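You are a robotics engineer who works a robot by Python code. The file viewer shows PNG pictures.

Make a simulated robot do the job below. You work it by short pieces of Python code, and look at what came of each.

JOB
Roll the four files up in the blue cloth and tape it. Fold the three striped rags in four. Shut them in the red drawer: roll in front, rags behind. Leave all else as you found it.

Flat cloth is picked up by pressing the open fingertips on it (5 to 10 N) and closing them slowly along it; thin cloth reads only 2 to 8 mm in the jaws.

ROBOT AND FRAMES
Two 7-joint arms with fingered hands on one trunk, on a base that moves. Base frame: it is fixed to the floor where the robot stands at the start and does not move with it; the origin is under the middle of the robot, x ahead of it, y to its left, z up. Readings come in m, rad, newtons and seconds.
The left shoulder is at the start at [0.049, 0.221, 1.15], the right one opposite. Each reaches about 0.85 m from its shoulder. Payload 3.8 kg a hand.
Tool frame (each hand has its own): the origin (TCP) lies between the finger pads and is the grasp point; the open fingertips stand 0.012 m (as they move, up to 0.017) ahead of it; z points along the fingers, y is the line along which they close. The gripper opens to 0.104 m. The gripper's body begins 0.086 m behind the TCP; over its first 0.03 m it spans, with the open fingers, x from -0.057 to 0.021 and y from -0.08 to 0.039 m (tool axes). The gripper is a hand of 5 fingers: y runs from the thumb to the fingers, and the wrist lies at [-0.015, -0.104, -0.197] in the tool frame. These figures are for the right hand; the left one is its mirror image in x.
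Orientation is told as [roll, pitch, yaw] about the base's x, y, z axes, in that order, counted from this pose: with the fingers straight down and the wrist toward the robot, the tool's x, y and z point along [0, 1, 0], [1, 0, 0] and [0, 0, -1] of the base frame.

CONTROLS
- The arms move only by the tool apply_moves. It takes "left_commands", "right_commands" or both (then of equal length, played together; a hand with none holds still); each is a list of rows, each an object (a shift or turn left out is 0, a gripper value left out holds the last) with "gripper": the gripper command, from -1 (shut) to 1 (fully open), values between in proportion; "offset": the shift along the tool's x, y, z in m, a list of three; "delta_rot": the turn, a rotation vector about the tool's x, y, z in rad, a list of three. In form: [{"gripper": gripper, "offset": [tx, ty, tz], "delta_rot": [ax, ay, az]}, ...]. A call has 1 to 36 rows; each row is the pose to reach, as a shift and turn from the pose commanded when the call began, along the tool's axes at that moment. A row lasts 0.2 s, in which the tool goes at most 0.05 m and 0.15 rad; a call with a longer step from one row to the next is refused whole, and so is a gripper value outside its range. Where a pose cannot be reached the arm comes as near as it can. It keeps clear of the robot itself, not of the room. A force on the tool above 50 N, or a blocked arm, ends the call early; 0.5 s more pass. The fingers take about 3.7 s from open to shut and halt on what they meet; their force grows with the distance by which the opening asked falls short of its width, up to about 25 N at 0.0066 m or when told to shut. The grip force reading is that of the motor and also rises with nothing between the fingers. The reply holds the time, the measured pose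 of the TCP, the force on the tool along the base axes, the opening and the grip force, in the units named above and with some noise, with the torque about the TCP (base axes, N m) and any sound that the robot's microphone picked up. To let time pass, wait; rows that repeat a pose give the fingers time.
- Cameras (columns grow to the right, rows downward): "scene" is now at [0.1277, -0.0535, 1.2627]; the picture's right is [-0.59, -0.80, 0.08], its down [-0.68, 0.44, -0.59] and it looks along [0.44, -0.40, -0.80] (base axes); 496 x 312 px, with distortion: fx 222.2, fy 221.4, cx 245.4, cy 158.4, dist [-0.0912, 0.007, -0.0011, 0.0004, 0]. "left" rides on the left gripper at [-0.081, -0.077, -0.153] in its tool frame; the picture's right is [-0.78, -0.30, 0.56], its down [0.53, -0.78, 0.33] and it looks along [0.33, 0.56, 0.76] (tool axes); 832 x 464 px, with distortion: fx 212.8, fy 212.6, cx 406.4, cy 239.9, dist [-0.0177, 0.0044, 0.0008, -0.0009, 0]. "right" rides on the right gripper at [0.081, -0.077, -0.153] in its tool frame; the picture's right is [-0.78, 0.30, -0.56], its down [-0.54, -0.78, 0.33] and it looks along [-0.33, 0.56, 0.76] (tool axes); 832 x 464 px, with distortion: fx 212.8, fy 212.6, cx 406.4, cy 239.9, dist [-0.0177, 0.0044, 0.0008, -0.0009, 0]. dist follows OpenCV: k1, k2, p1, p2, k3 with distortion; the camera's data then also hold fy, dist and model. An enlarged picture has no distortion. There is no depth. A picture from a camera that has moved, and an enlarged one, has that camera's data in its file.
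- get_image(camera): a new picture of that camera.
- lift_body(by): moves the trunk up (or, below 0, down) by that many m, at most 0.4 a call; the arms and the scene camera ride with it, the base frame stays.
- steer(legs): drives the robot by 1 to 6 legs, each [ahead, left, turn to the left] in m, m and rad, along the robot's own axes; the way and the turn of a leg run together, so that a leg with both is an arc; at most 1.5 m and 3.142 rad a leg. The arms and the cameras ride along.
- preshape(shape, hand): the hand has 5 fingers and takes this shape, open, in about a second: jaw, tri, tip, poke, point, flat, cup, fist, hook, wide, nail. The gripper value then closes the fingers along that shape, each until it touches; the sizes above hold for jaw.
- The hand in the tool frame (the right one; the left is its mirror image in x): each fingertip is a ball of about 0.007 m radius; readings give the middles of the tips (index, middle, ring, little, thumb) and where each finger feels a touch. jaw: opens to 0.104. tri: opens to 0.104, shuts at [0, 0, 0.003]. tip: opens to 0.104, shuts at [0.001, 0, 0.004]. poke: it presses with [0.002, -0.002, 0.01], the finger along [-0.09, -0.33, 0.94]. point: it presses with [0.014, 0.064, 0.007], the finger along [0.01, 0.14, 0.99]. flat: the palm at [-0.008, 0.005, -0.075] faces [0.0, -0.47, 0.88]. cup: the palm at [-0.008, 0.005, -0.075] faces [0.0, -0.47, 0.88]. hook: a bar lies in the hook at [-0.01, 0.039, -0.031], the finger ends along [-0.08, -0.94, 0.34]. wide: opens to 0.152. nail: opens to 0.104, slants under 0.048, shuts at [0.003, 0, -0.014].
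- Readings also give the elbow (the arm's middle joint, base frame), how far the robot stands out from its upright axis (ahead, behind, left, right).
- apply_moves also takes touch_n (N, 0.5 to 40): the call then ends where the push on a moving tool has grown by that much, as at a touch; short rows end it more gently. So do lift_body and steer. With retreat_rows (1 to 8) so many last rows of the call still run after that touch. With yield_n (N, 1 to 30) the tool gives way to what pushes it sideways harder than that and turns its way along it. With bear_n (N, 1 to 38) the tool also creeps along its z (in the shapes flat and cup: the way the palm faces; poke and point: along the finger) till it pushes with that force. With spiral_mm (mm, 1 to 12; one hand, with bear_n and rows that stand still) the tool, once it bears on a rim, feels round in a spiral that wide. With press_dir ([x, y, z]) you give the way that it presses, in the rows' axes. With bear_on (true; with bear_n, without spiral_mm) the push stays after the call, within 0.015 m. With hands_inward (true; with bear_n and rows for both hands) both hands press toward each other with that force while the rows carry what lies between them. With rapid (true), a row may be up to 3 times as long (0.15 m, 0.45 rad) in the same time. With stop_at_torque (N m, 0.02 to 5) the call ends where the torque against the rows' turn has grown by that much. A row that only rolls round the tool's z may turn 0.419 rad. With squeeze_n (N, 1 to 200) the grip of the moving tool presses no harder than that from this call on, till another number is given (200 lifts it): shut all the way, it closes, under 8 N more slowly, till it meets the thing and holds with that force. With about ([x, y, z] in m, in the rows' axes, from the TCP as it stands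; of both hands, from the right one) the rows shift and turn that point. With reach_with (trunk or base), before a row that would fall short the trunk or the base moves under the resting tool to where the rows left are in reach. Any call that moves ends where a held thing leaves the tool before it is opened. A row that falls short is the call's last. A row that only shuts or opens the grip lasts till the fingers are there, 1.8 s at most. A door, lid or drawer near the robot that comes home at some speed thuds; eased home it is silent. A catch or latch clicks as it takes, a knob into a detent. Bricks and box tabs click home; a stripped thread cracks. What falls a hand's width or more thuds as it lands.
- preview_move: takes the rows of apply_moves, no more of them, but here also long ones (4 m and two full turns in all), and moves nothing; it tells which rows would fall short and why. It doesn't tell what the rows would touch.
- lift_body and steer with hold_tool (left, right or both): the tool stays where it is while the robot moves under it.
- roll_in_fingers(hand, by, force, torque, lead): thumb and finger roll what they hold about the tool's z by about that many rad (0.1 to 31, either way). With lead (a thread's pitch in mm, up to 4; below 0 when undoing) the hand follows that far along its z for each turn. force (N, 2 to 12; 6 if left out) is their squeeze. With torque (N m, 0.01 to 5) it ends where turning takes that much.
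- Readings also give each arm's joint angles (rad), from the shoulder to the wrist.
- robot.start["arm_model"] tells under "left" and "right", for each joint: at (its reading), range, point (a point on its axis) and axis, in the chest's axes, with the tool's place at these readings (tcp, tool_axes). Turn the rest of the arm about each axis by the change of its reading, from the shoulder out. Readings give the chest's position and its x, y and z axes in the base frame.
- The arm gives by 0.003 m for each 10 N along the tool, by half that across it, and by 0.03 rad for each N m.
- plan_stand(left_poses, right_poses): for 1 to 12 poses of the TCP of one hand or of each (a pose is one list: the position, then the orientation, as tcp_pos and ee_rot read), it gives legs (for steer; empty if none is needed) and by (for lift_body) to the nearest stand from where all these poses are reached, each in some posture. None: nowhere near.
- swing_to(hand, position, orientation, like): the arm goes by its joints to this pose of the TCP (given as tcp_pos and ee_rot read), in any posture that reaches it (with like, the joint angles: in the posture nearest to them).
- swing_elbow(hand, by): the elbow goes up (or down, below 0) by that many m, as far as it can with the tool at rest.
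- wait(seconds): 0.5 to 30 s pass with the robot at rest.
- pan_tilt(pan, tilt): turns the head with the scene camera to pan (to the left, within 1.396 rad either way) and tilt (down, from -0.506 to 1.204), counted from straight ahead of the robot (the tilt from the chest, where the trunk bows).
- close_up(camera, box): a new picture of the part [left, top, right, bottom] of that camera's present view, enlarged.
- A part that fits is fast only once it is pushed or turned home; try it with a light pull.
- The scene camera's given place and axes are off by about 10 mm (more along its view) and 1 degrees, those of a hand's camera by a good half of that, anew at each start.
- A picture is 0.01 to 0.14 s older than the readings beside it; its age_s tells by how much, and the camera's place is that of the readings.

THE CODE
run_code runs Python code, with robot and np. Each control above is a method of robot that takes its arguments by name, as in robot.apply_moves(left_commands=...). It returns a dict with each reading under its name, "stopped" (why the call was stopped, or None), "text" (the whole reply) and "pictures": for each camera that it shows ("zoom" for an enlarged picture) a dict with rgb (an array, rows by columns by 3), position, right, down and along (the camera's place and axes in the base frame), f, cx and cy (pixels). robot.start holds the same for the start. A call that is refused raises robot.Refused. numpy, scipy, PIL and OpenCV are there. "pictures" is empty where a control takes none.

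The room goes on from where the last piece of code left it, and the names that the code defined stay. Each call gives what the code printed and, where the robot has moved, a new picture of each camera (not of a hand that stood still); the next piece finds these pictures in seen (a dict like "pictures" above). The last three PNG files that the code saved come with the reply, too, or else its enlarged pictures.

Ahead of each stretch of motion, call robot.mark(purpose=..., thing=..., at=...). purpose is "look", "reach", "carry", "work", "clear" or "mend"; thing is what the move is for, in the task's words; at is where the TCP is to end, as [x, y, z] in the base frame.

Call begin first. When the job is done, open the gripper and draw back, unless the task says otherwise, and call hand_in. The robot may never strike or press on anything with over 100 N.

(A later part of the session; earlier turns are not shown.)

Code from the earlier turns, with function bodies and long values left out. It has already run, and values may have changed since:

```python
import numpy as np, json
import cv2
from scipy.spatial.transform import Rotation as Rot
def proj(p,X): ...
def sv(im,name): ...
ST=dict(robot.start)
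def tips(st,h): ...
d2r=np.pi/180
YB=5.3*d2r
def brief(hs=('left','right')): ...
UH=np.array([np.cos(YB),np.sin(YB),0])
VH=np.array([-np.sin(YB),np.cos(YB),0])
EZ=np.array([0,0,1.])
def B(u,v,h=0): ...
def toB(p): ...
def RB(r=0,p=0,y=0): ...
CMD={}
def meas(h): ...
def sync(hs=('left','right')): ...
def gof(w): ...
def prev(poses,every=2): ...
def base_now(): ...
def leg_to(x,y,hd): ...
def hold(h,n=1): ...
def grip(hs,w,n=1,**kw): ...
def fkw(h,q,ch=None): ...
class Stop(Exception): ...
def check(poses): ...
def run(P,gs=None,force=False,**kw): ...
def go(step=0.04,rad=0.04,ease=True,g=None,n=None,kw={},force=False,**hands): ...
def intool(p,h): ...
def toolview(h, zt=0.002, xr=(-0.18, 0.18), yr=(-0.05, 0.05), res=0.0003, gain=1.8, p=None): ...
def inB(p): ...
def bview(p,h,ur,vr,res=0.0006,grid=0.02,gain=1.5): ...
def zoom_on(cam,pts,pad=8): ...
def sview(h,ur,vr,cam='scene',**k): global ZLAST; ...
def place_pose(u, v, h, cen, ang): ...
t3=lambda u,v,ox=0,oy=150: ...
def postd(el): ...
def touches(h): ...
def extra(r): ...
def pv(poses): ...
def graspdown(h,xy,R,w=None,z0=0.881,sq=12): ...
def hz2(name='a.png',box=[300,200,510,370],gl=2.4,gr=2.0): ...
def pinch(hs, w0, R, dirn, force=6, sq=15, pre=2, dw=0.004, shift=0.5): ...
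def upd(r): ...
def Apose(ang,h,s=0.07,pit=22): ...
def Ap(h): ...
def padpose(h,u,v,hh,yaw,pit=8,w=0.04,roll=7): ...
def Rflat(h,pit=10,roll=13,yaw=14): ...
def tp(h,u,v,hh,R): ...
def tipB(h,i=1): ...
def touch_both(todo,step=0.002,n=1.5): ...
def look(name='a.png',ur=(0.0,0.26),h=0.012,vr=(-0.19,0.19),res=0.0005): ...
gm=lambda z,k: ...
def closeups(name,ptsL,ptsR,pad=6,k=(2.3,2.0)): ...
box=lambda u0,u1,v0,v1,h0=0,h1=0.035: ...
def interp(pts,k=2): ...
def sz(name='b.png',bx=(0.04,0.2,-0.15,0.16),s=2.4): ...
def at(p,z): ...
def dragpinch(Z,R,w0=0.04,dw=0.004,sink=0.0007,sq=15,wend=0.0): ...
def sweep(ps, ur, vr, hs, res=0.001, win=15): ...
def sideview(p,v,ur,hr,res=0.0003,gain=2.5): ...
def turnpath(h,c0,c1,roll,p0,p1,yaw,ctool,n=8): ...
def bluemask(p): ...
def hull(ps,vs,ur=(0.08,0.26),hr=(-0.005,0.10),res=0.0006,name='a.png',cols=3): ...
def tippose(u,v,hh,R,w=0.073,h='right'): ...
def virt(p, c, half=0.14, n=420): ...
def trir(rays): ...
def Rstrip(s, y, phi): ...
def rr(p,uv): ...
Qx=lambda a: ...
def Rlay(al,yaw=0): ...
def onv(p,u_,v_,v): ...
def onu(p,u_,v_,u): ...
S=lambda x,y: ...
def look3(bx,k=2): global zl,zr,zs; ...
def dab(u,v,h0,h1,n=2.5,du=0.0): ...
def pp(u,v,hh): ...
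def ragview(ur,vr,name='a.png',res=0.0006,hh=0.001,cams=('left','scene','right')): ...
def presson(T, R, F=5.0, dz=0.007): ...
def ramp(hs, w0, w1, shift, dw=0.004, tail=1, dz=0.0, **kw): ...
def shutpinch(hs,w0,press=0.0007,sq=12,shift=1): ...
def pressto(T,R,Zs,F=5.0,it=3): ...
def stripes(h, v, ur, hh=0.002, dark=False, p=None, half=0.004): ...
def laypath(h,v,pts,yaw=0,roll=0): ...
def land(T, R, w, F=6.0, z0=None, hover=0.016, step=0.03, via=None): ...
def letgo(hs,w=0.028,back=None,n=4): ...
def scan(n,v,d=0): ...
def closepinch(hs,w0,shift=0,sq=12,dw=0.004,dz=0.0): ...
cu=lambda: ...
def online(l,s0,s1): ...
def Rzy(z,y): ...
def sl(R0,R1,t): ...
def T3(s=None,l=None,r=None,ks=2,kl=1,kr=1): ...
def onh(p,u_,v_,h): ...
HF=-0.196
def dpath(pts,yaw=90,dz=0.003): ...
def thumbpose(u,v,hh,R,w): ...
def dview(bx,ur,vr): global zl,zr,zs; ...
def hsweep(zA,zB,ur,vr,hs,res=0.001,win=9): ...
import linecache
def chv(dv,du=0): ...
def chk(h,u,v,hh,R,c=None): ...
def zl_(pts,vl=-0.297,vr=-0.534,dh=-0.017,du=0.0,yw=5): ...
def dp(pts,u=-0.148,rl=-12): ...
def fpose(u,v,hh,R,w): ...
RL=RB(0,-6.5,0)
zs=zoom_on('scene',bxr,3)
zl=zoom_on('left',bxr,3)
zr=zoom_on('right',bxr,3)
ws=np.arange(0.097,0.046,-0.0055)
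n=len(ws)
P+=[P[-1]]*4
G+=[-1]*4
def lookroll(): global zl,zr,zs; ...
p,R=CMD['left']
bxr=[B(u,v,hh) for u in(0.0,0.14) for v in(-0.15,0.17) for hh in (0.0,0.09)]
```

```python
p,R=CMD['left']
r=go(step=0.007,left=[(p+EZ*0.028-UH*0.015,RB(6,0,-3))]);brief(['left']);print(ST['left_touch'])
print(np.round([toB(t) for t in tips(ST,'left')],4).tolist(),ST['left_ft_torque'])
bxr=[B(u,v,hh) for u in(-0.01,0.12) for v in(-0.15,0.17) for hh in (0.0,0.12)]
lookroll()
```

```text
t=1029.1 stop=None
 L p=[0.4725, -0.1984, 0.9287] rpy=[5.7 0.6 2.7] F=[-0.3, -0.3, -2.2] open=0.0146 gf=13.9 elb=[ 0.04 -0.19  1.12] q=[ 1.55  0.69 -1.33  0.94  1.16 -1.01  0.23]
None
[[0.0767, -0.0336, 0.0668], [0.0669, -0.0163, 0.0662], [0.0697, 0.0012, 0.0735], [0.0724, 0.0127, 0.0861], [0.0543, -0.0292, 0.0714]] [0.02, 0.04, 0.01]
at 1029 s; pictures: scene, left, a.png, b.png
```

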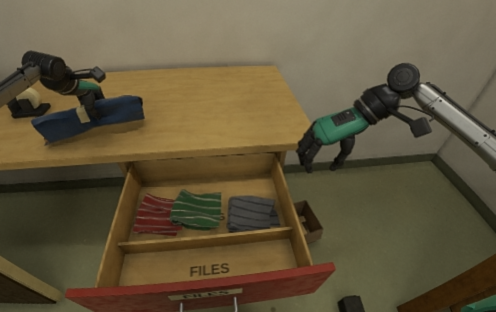

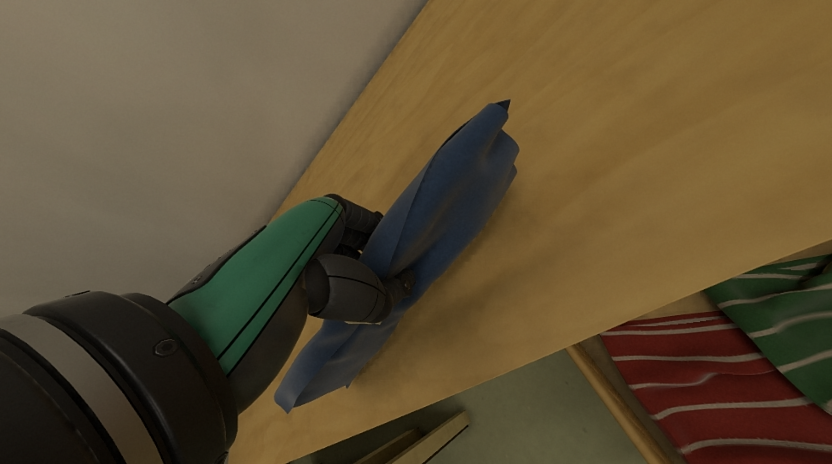

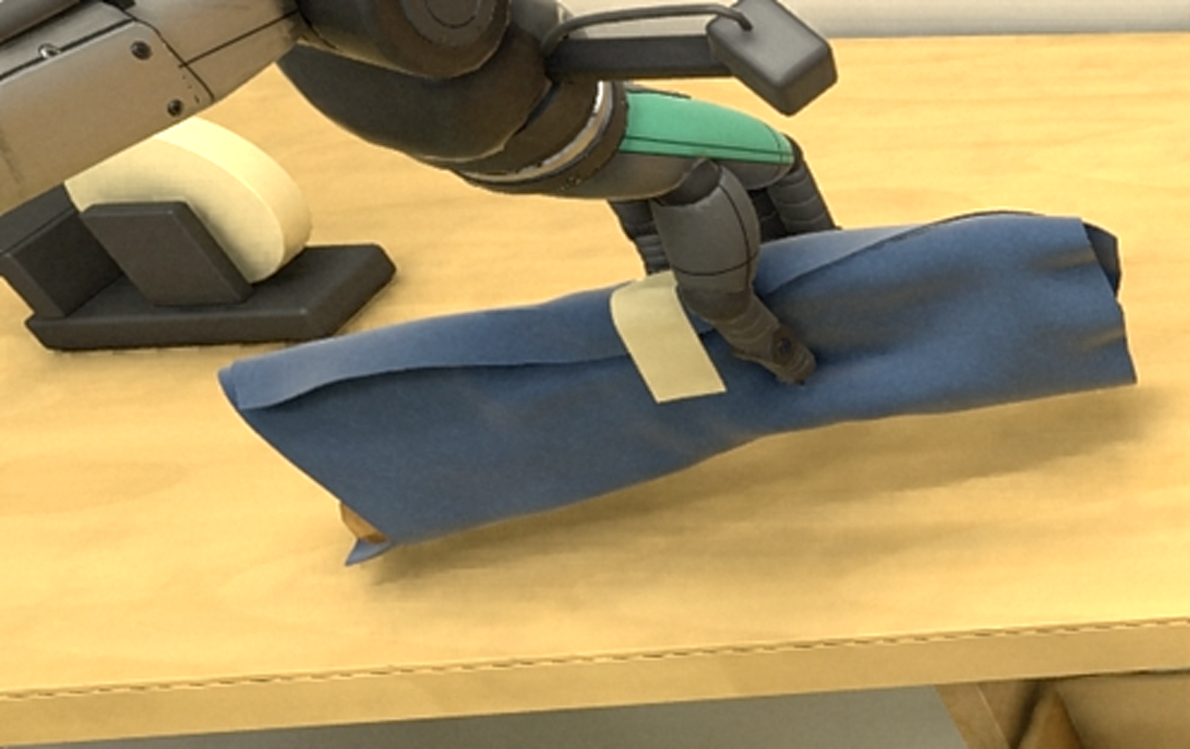

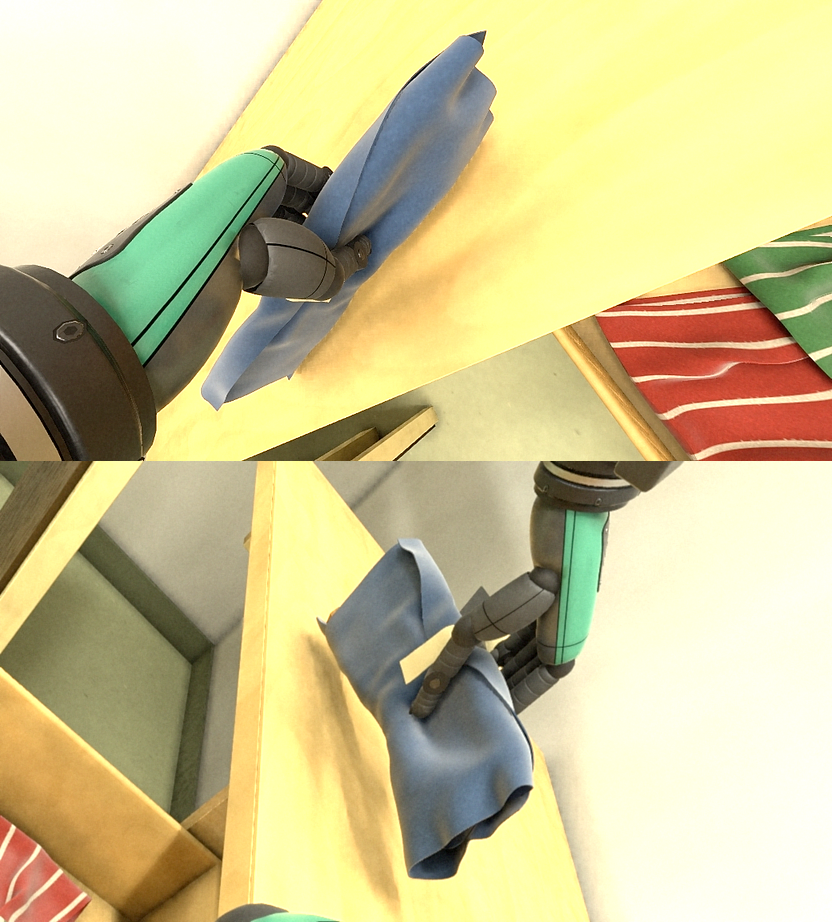

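```python
k=dict(ks=2.4)
print('LB',T3(s=(345,567),l=(290,378),r=(318,159),**k))
print('RB',T3(s=(1136,382),r=(410,416),**k))
print('LT',T3(s=(243,411),l=(217,410),r=(405,101),**k))
print('RT',T3(s=(1117,236),l=(485,31),**k))
print('tape',T3(s=(658,402),r=(400,201),**k),T3(s=(725,392),r=(407,221),**k))
print('mid bottom',T3(s=(765,437),r=(385,270),**k))
```

```text
LB (array([0.0143, 0.1509, 0.0125]), [0.0025, 0.0025, 0.0047])
RB (array([ 0.1086, -0.1425,  0.026 ]), [0.0017, 0.0017])
LT (array([0.0118, 0.1338, 0.0917]), [0.0056, 0.0094, 0.0142])
RT (array([ 0.0881, -0.1613,  0.1079]), [0.0015, 0.0015])
tape (array([0.04  , 0.0176, 0.0691]), [0.0017, 0.0017]) (array([ 0.0457, -0.0058,  0.0694]), [0.0021, 0.0021])
mid bottom (array([0.0726, 0.0048, 0.032 ]), [0.005, 0.005])
at 1029 s; pictures: none, as the robot has not moved
```

```python
robot.mark(purpose='carry',thing='taped roll: to the front of the red drawer',at=B(-0.318,-0.354,HF+0.04).tolist())
p,R0_=CMD['left']
def Rroll(pit,yw=-15.5,lv=3.0):
    return Rot.from_rotvec(VH*pit*d2r).as_matrix()@Rot.from_rotvec(UH*lv*d2r).as_matrix()@Rot.from_rotvec(EZ*yw*d2r).as_matrix()@R0_
print(np.round(RB(0,20,0)[:,2],2),np.round(Rroll(20)[:,2],2))
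r=go(step=0.028,rad=0.02,left=[(B(-0.02,-0.07,0.085),Rroll(2,-6,2)),(B(-0.17,-0.23,0.07),Rroll(10,-13)),(B(-0.29,-0.34,0.02),Rroll(17)),(B(-0.312,-0.354,-0.04),Rroll(19))]);brief(['left']);print(ST['left_touch'],ST['left_ft_torque'])
bxr=[B(u,v,hh) for u in(-0.37,-0.23) for v in(-0.13,-0.52) for hh in (-0.19,0.0)]
lookroll()
```

```text
[-0.34 -0.03 -0.94] [-0.32  0.12 -0.94]
t=1033.9 stop=None
 L p=[0.1385, -0.5609, 0.8214] rpy=[  2.2  19.3 -14. ] F=[-0.5, -0.2, -2.0] open=0.0146 gf=14.0 elb=[ 0.05 -0.22  1.06] q=[ 1.35  0.55 -1.58  2.11  0.9  -1.48  1.23]
None [0.02, -0.03, 0.0]
at 1034 s; pictures: scene, left, a.png, b.png
```

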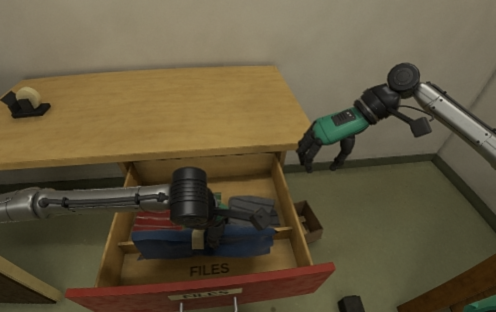

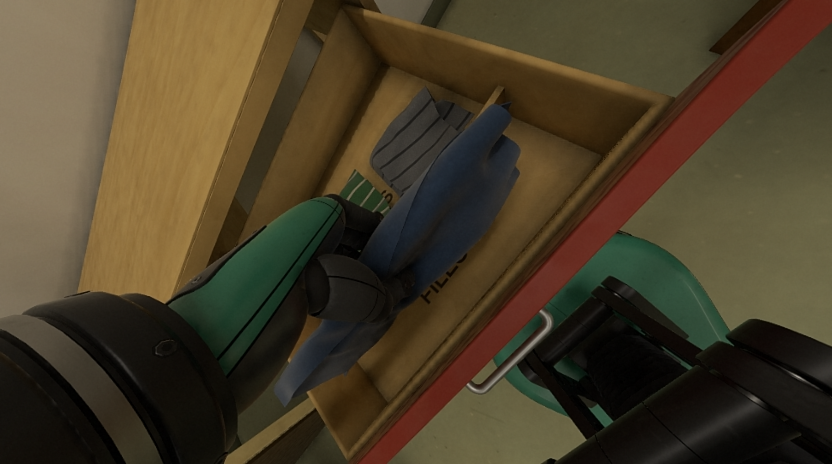

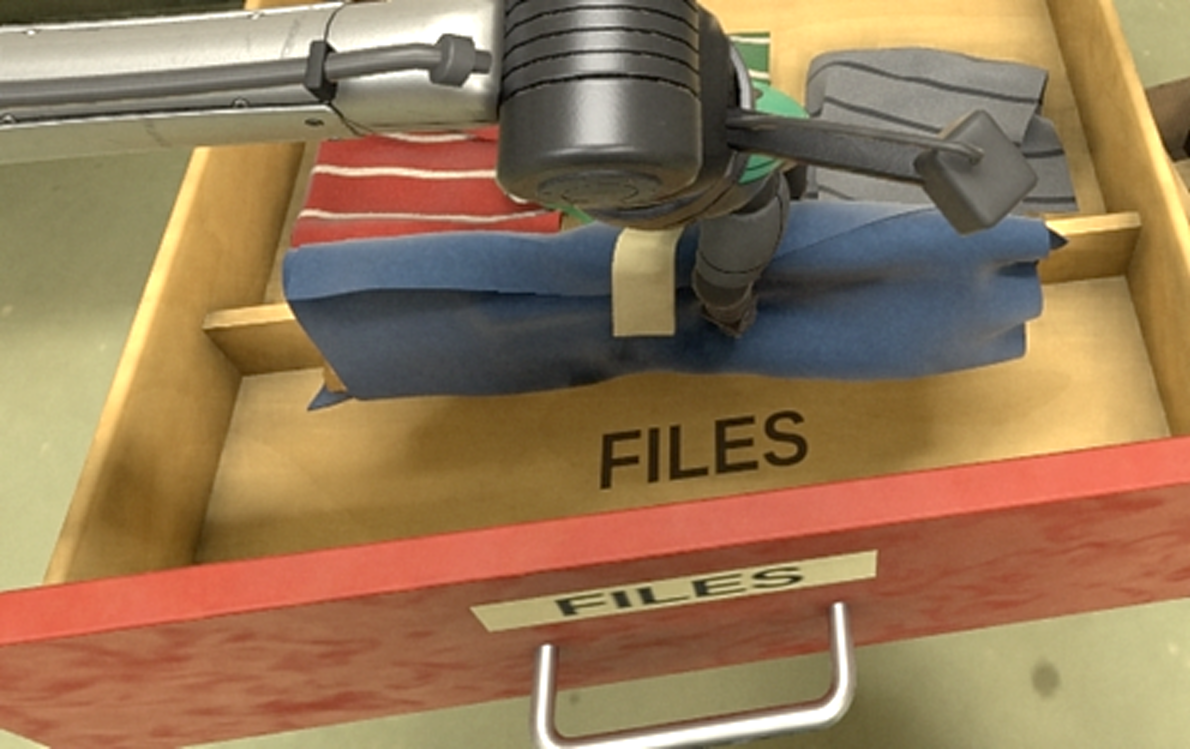

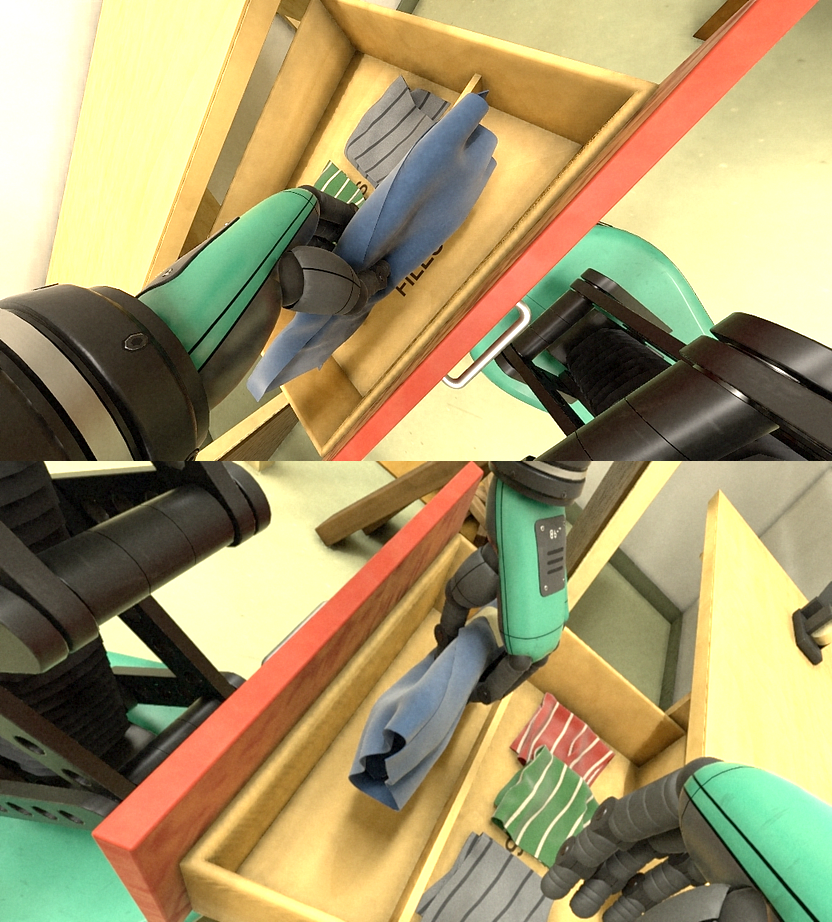

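```python
print('LB',T3(s=(308,409),l=(321,369),**k))
print('RB',T3(s=(1026,355),r=(349,316),**k))
print('RT',T3(s=(1067,241),l=(488,92),r=(398,349),**k))
print('LT',T3(s=(290,298),l=(257,402),**k))
print('front wall top R',T3(l=(645,90),r=(190,409),**k),' divider R',T3(s=(1138,214),l=(478,75),**k))
print(np.round([toB(t) for t in tips(ST,'left')],4).tolist())
```

```text
LB (array([-0.3079, -0.173 , -0.0923]), [0.0011, 0.0011])
RB (array([-0.3232, -0.4822, -0.0721]), [0.0015, 0.0015])
RT (array([-0.2885, -0.5074, -0.0406]), [0.0026, 0.0069, 0.0068])
LT (array([-0.3019, -0.1926, -0.0023]), [0.0002, 0.0002])
front wall top R (array([-0.3699, -0.5809, -0.1017]), [0.0007, 0.0007])  divider R (array([-0.2313, -0.5712, -0.1376]), [0.0014, 0.0014])
[[-0.2944, -0.3692, -0.0471], [-0.2989, -0.3499, -0.0453], [-0.2893, -0.3341, -0.04], [-0.2796, -0.3244, -0.0294], [-0.3121, -0.3592, -0.0357]]
at 1034 s; pictures: none, as the robot has not moved
```

```python
robot.mark(purpose='carry',thing='taped roll: set it down in the front compartment',at=B(-0.316,-0.352,HF+0.028).tolist())
r=go(step=0.018,rad=0.02,left=[(B(-0.322,-0.352,HF+0.10),Rroll(21,-15,3)),(B(-0.326,-0.352,HF+0.06),Rroll(22,-15,3))]);brief(['left'])
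r=go(step=0.005,left=[(B(-0.324,-0.352,HF+0.044),Rroll(24,-15,2)),(B(-0.317,-0.352,HF+0.028),Rroll(27,-15,0))],kw=dict(touch_n=6));brief(['left']);print(ST['left_touch'],ST['left_ft_torque'])
bxr=[B(u,v,hh) for u in(-0.37,-0.23) for v in(-0.13,-0.52) for hh in (-0.196,-0.08)]
lookroll()
```

```text
t=1036.2 stop=None
 L p=[0.1239, -0.5608, 0.7251] rpy=[  1.4  22.2 -14. ] F=[-0.3, -0.2, -2.0] open=0.0146 gf=14.0 elb=[ 0.04 -0.23  1.02] q=[ 1.21  0.52 -1.71  1.96  0.76 -1.32  1.23]
t=1039.1 stop=None
 L p=[0.1324, -0.5593, 0.6949] rpy=[ -3.3  25.8 -14.3] F=[-1.2, -0.5, 1.7] open=0.0146 gf=14.4 elb=[ 0.03 -0.23  1.01] q=[ 1.15  0.52 -1.69  1.83  0.83 -1.21  1.15]
None [0.12, -0.05, 0.02]
at 1040 s; pictures: scene, left, a.png, b.png
```

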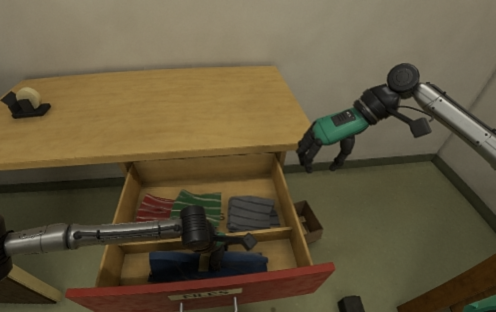

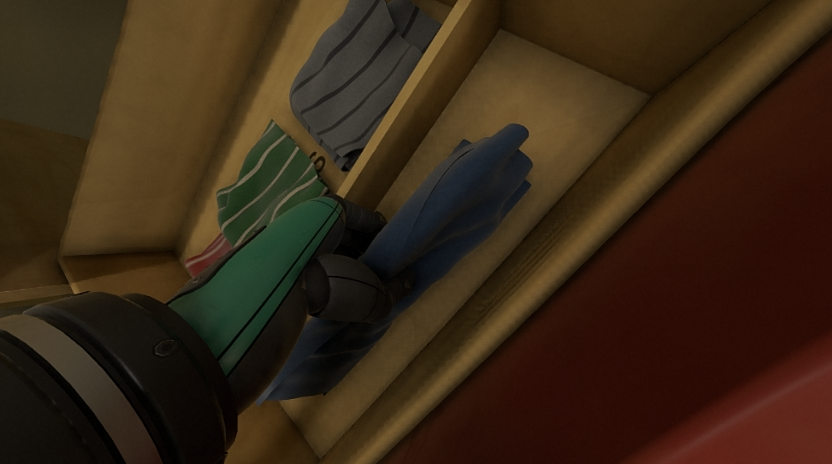

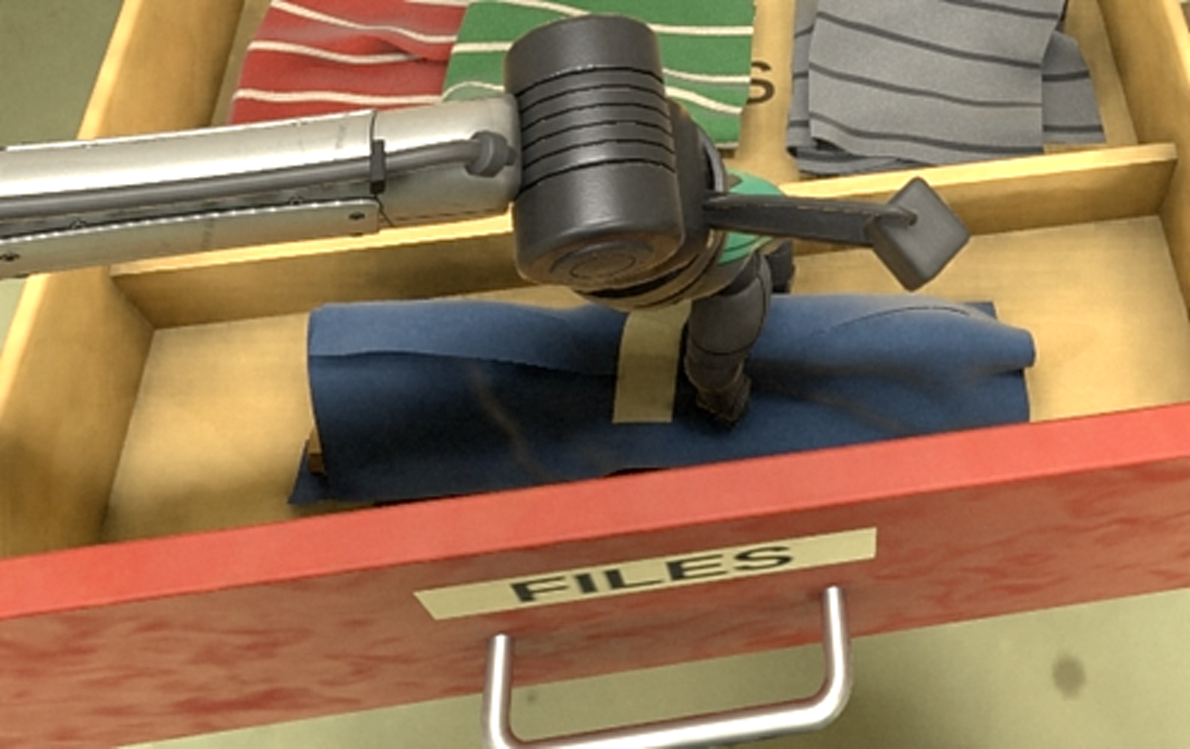

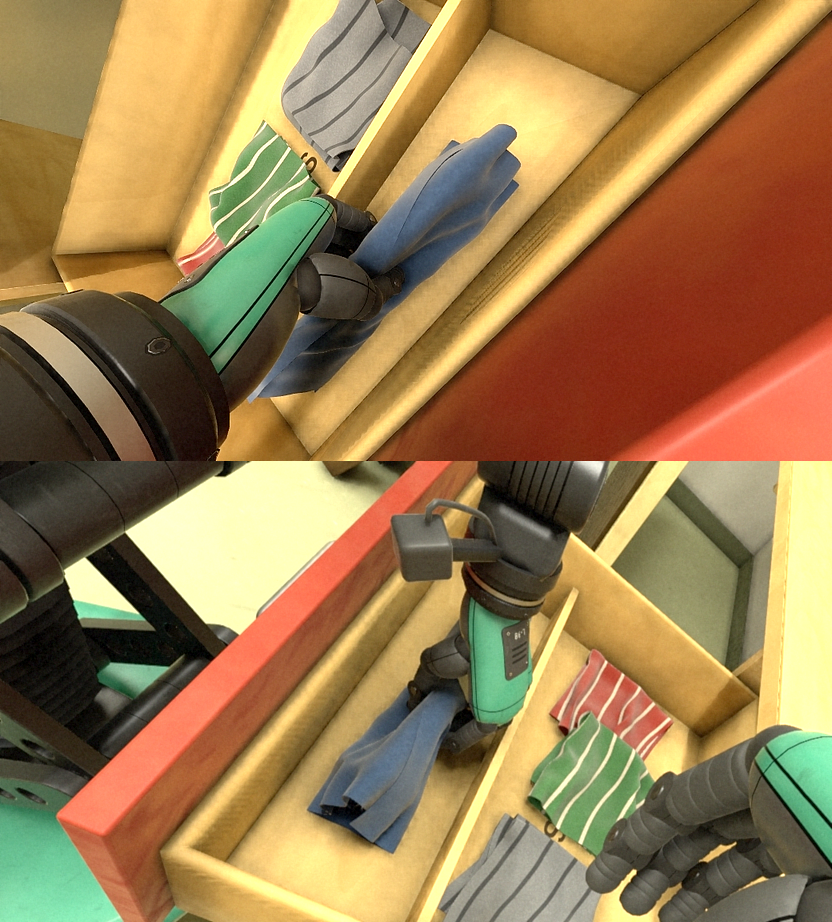

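```python
robot.mark(purpose='clear',thing='taped roll: let go in the drawer',at=B(-0.30,-0.352,HF+0.15).tolist())
p,R=CMD['left'];print(toB(p)-[0,0,HF])
ws=[0.019,0.024,0.029,0.034,0.039,0.043,0.043];n=len(ws)
P=[(p+(-UH*0.003+EZ*0.001)*min(1,(i+1)/(n-1)),Rroll(27-9*min(1,(i+1)/(n-1)),-14,0)) for i in range(n)]
r=run({'left':P},{'left':[gof(w) for w in ws]});brief(['left']);print(ST['left_touch'])
print(np.round([toB(t)-[0,0,HF] for t in tips(ST,'left')],4).tolist())
lookroll()
```

```text
[-0.317 -0.352  0.028]
t=1041.3 stop=None
 L p=[0.1296, -0.5601, 0.6955] rpy=[  0.1  17.4 -12.2] F=[-0.3, -0.2, 1.0] open=0.0403 gf=0.0 elb=[ 0.02 -0.23  1.  ] q=[ 1.13  0.54 -1.73  1.94  0.59 -1.25  1.3 ]
None
[[-0.2963, -0.369, 0.0203], [-0.2931, -0.3525, 0.0209], [-0.2853, -0.3373, 0.0247], [-0.2762, -0.3257, 0.0356], [-0.3478, -0.3471, 0.0389]]
at 1041 s; pictures: scene, left, a.png, b.png
```

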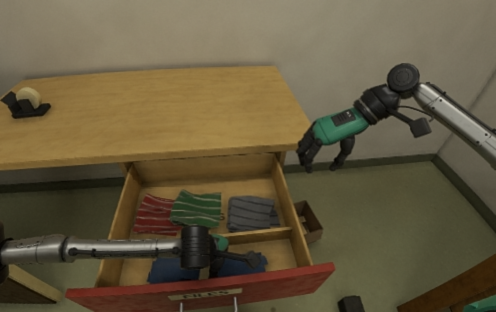

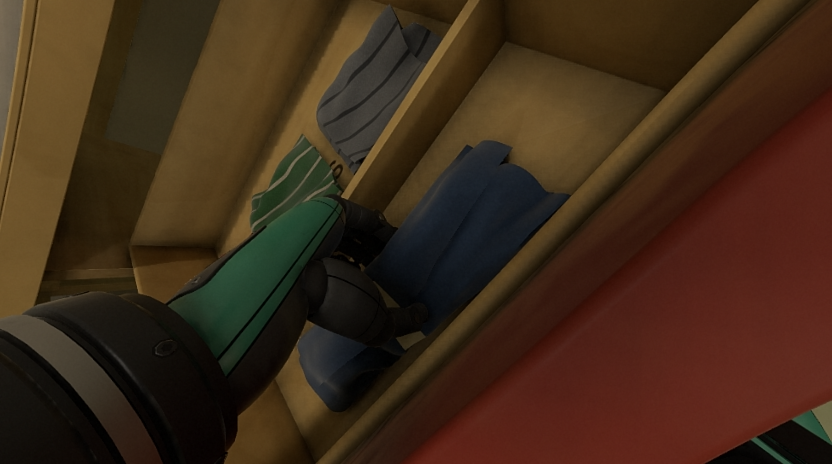

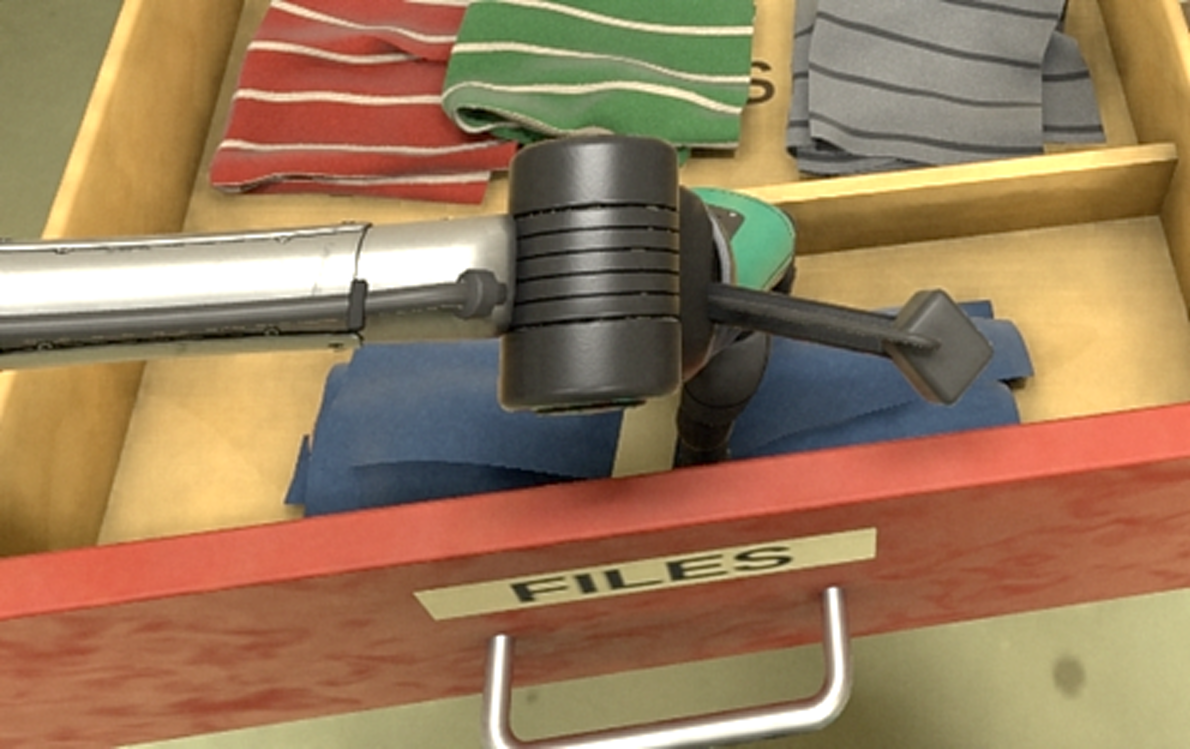

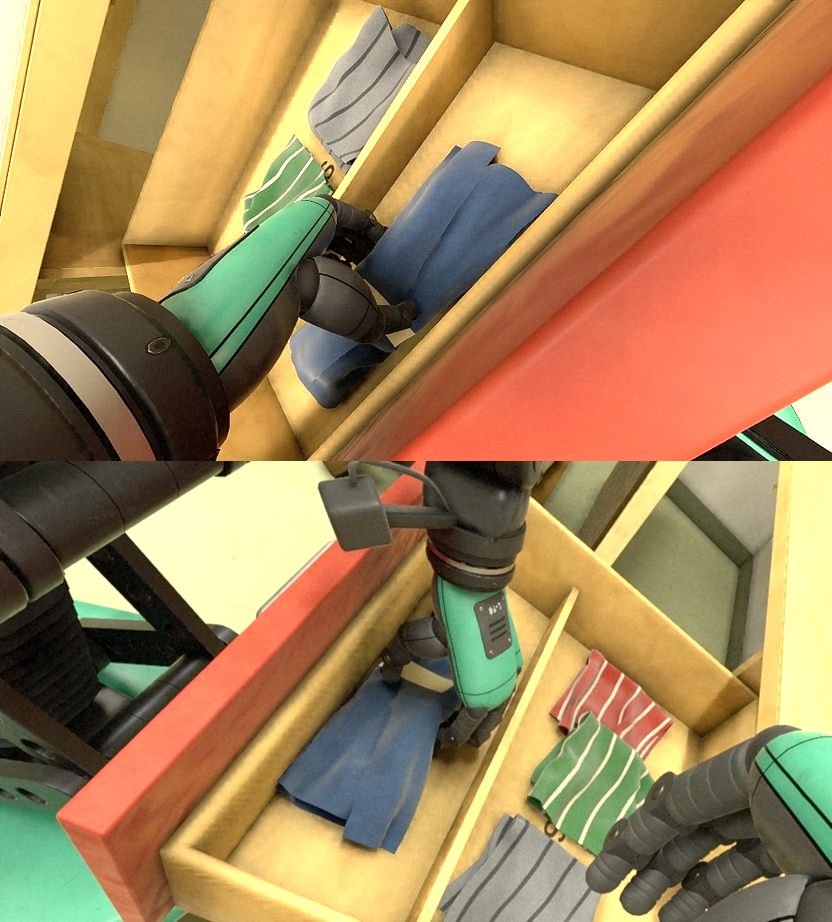

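```python
p,R=CMD['left']
P=[(p+UH*du+EZ*dz,Rroll(pt,-13,0)) for du,dz,pt in ((0.004,0.002,17),(0.008,0.007,16),(0.012,0.015,15),(0.018,0.026,14),(0.023,0.04,13))]
r=run({'left':P},{'left':[gof(w) for w in (0.046,0.05,0.053,0.056,0.056)]});brief(['left'])
r=go(step=0.028,left=[(B(-0.292,-0.345,HF+0.14),RB(0,10,-8)),(B(-0.28,-0.33,0.04),RB(0,2,-4))],g={'left':0.045});brief(['left'])
bxr=[B(u,v,hh) for u in(-0.37,-0.23) for v in(-0.13,-0.53) for hh in (-0.196,-0.14)]
lookroll()
sv(np.vstack([bview(z,HF+0.015,(-0.38,-0.22),(-0.58,-0.07),res=0.0005,gain=2.6) for z in (zl,zs,zr)]),'c.png')
```

```text
t=1042.8 stop=None
 L p=[0.153, -0.5572, 0.7343] rpy=[  2.2  12.9 -10.6] F=[-0.5, -0.2, 1.1] open=0.0544 gf=0.1 elb=[ 0.03 -0.22  1.02] q=[ 1.2   0.55 -1.71  2.    0.58 -1.32  1.33]
t=1044.8 stop=None
 L p=[0.1684, -0.5329, 0.9014] rpy=[-0.4  2.3  1.8] F=[-0.4, -0.3, 1.0] open=0.0456 gf=0.1 elb=[ 0.04 -0.19  1.08] q=[ 1.39  0.67 -1.47  2.33  0.72 -1.65  1.52]
at 1045 s; pictures: scene, left, a.png, b.png, c.png
```

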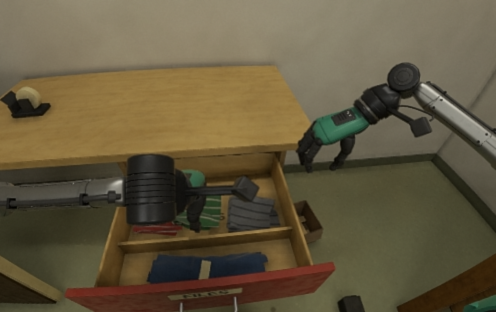

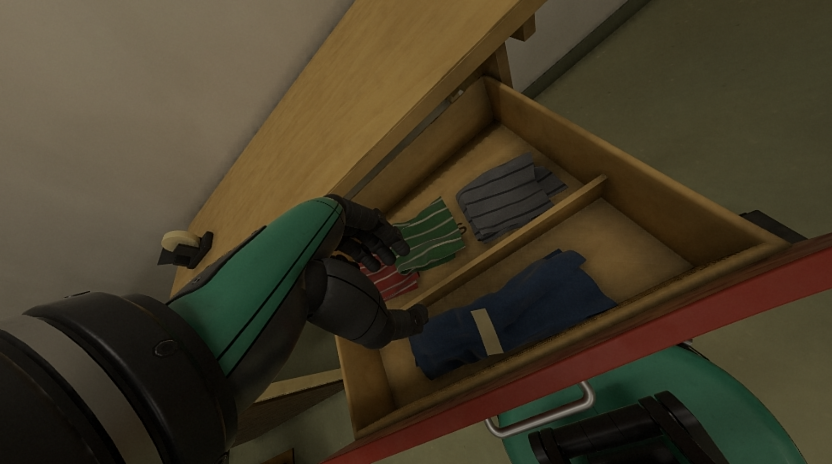

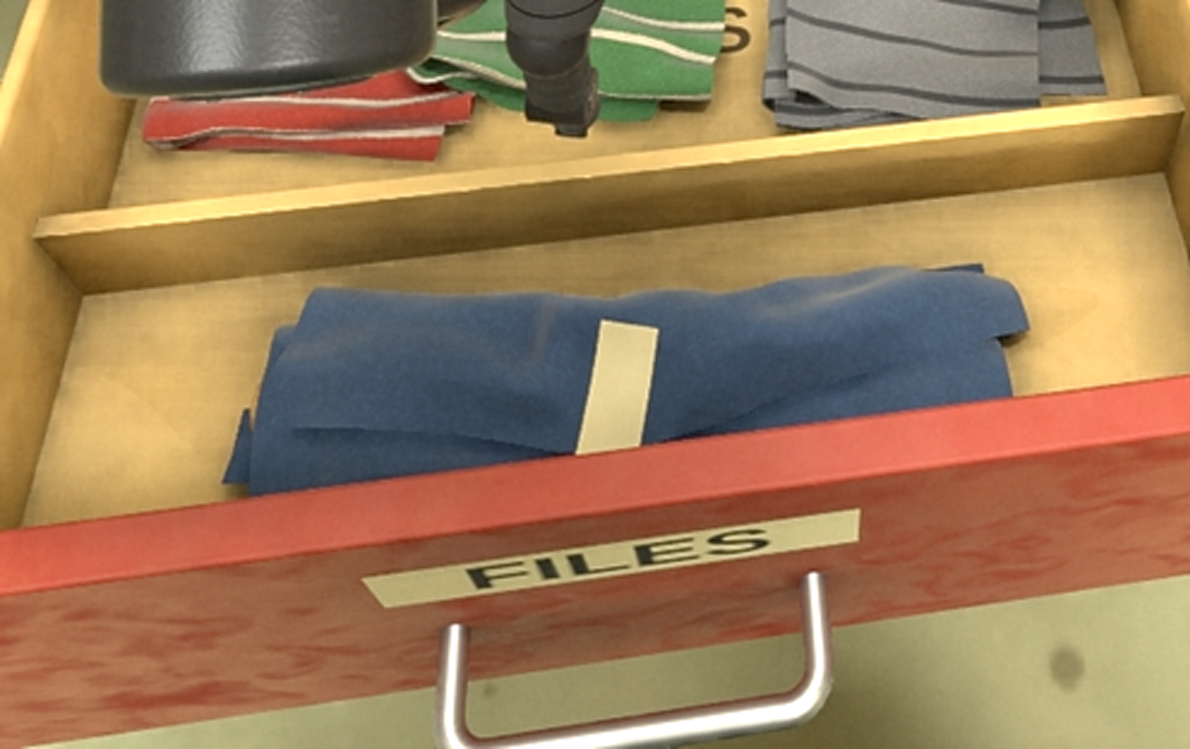

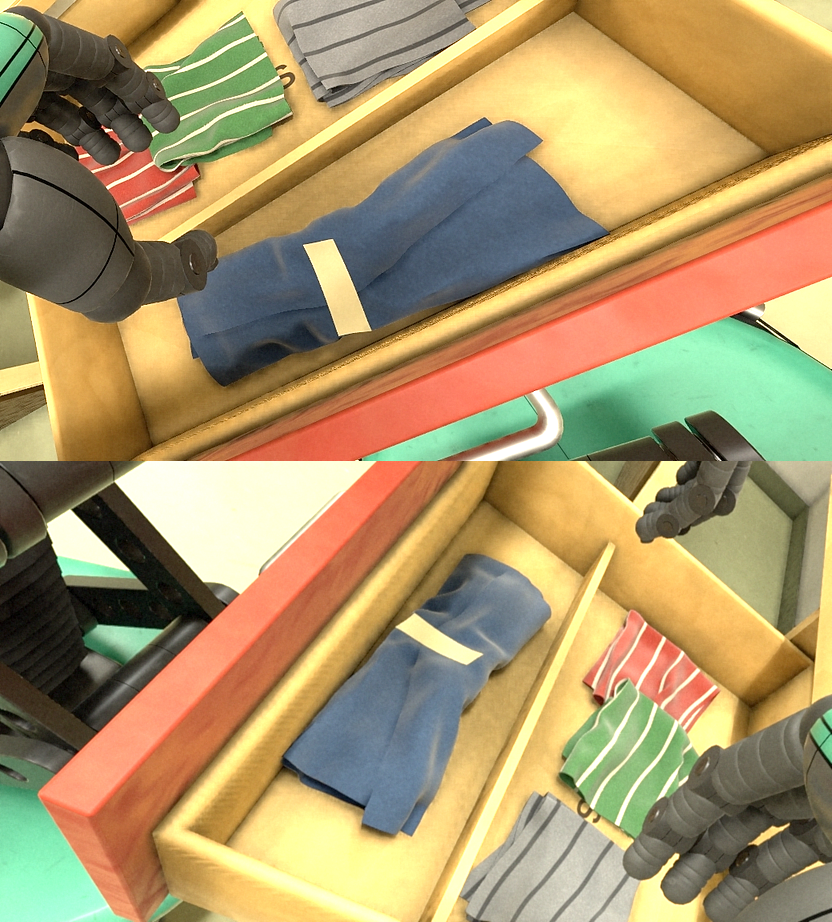

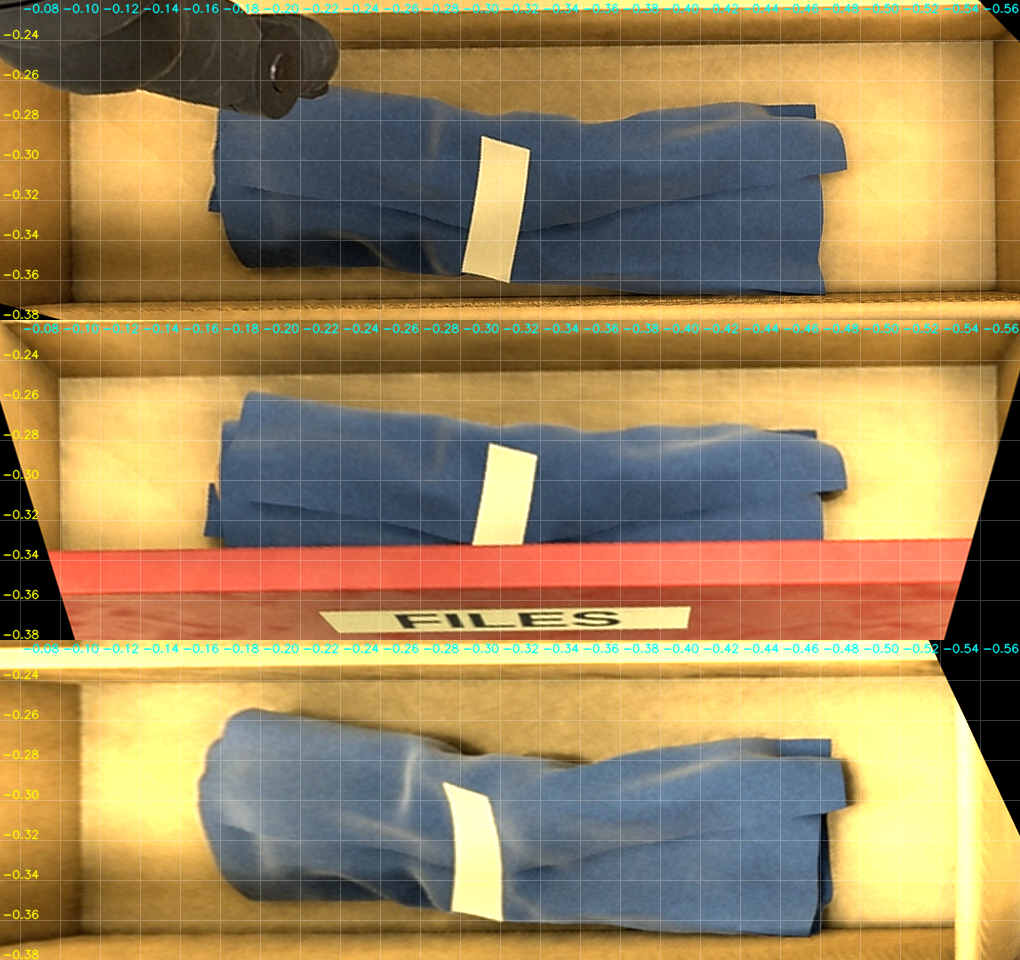

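```python
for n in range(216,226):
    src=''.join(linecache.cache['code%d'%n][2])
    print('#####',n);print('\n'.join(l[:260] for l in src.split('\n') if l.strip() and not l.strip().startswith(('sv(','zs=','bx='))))
print('handle L',T3(s=(456,627),**k) if False else '', T3(s=(812,575),l=(533,392),**k))
print(toB(np.r_[base_now()[:2],0]),base_now())
```

```text
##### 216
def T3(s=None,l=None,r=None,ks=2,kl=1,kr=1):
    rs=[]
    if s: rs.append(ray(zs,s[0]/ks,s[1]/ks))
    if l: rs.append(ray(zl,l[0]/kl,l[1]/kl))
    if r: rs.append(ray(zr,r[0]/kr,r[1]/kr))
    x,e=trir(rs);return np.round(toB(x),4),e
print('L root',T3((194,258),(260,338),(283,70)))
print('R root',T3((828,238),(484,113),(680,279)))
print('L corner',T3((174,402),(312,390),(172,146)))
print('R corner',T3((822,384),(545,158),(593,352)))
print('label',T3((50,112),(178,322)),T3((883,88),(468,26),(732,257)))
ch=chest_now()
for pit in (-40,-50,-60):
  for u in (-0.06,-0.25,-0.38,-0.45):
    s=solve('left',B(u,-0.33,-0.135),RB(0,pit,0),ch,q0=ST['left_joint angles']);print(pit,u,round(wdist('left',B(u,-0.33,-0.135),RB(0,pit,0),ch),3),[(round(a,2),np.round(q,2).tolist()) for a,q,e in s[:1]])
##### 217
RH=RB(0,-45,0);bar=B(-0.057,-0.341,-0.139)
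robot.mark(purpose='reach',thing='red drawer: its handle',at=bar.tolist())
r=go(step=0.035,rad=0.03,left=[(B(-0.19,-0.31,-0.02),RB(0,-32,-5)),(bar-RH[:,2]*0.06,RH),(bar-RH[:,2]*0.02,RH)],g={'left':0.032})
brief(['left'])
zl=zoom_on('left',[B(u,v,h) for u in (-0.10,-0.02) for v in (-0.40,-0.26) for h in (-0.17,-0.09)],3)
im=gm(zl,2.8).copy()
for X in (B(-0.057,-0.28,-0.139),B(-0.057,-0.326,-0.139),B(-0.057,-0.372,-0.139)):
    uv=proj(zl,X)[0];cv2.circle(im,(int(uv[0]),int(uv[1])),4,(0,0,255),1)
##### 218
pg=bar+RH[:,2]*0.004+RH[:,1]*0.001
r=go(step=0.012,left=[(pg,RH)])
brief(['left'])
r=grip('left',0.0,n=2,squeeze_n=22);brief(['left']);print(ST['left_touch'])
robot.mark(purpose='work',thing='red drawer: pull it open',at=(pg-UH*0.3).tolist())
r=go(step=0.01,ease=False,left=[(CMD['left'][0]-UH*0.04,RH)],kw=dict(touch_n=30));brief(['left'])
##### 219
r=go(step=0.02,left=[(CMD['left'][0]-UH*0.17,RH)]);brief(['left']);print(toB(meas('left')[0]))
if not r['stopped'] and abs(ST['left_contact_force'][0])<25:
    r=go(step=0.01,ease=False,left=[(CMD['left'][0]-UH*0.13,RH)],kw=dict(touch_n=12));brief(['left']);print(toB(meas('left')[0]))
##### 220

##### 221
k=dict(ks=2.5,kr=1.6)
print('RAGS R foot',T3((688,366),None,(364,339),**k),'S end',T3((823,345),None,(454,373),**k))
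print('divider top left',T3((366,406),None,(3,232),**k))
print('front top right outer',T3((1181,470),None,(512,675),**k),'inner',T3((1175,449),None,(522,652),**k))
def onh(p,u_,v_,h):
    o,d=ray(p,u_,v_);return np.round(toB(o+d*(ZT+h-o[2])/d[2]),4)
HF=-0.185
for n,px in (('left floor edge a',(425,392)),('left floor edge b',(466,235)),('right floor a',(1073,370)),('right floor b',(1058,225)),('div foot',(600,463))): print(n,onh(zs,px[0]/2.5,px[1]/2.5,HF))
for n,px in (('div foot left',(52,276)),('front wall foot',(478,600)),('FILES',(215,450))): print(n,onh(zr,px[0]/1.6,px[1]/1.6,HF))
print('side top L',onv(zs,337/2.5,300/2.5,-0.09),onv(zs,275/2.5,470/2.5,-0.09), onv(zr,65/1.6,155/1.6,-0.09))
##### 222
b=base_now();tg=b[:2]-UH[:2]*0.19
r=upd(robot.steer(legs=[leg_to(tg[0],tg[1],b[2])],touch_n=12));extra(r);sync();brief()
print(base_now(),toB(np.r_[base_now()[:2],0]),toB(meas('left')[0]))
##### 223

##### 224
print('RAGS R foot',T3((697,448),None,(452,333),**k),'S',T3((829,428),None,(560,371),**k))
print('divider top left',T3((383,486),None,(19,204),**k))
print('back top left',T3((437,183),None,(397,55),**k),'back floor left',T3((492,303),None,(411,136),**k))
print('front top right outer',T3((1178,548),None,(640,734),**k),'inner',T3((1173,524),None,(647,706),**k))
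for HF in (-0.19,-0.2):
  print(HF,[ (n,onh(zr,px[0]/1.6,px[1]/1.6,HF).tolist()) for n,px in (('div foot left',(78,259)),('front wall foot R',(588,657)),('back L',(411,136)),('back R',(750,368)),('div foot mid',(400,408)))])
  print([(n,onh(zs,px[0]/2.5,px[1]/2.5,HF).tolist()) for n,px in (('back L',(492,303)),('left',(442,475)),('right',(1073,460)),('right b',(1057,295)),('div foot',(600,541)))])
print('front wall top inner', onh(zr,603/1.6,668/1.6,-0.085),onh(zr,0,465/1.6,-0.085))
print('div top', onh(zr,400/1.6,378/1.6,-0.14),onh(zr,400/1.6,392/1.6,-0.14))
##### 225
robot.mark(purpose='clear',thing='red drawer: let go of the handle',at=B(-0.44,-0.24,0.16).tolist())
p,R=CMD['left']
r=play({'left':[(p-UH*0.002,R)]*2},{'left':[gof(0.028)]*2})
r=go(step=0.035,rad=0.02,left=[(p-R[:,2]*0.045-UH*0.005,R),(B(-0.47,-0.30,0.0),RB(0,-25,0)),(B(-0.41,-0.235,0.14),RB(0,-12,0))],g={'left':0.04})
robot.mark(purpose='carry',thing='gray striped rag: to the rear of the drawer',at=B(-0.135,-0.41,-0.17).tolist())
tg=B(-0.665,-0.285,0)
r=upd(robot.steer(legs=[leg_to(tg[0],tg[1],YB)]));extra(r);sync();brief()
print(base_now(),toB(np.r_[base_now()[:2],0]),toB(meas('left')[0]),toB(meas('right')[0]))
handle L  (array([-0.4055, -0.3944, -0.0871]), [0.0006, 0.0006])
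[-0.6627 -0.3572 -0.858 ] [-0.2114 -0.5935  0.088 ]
at 1045 s; pictures: none, as the robot has not moved
```

```python
RH=RB(0,-45,0);bar=B(-0.427,-0.341,-0.139)
robot.mark(purpose='reach',thing='red drawer: its handle',at=bar.tolist())
tg=B(-0.875,-0.36,0)
r=upd(robot.steer(legs=[leg_to(tg[0],tg[1],YB)]));extra(r);sync();print(toB(np.r_[base_now()[:2],0]),toB(meas('left')[0]))
r=go(step=0.03,rad=0.02,left=[(B(-0.475,-0.338,-0.03),RB(0,-18,0)),(bar-RH[:,2]*0.055,RB(0,-40,0)),(bar-RH[:,2]*0.025,RH)],g={'left':0.034});brief()
zl=zoom_on('left',[B(u,v,h) for u in (-0.47,-0.39) for v in (-0.40,-0.26) for h in (-0.17,-0.09)],3)
im=gm(zl,2.8).copy()
for X in (B(-0.427,-0.28,-0.139),B(-0.427,-0.326,-0.139),B(-0.427,-0.372,-0.139)):
    uv=proj(zl,X)[0];cv2.circle(im,(int(uv[0]),int(uv[1])),4,(0,0,255),1)
bxh=[B(u,v,h) for u in (-0.48,-0.38) for v in (-0.41,-0.25) for h in (-0.17,-0.07)]
zr=zoom_on('right',bxh,3)
sv(np.vstack([im,gm(zr,2.4)]),'b.png')
```

```text
[-0.879  -0.3616 -0.858 ] [-0.4948 -0.3355  0.0444]
t=1050.2 stop=None
 L p=[0.0059, -0.5554, 0.7351] rpy=[  0.2 -45.    5.1] F=[0.0, -0.4, 1.2] open=0.0340 gf=0.1 elb=[-0.2  -0.28  0.97] q=[ 1.07  0.42 -2.09  1.8  -0.64 -1.68  2.09]
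 R p=[0.0507, -0.818, 0.9452] rpy=[ 0.  -0.4 90.6] F=[0.1, -0.1, -0.6] open=0.0364 gf=0.1 elb=[-0.21 -1.08  1.08] q=[ 1.05  1.15 -0.8   1.79  1.89 -1.4  -0.97]
at 1050 s; pictures: scene, right, left, b.png
```

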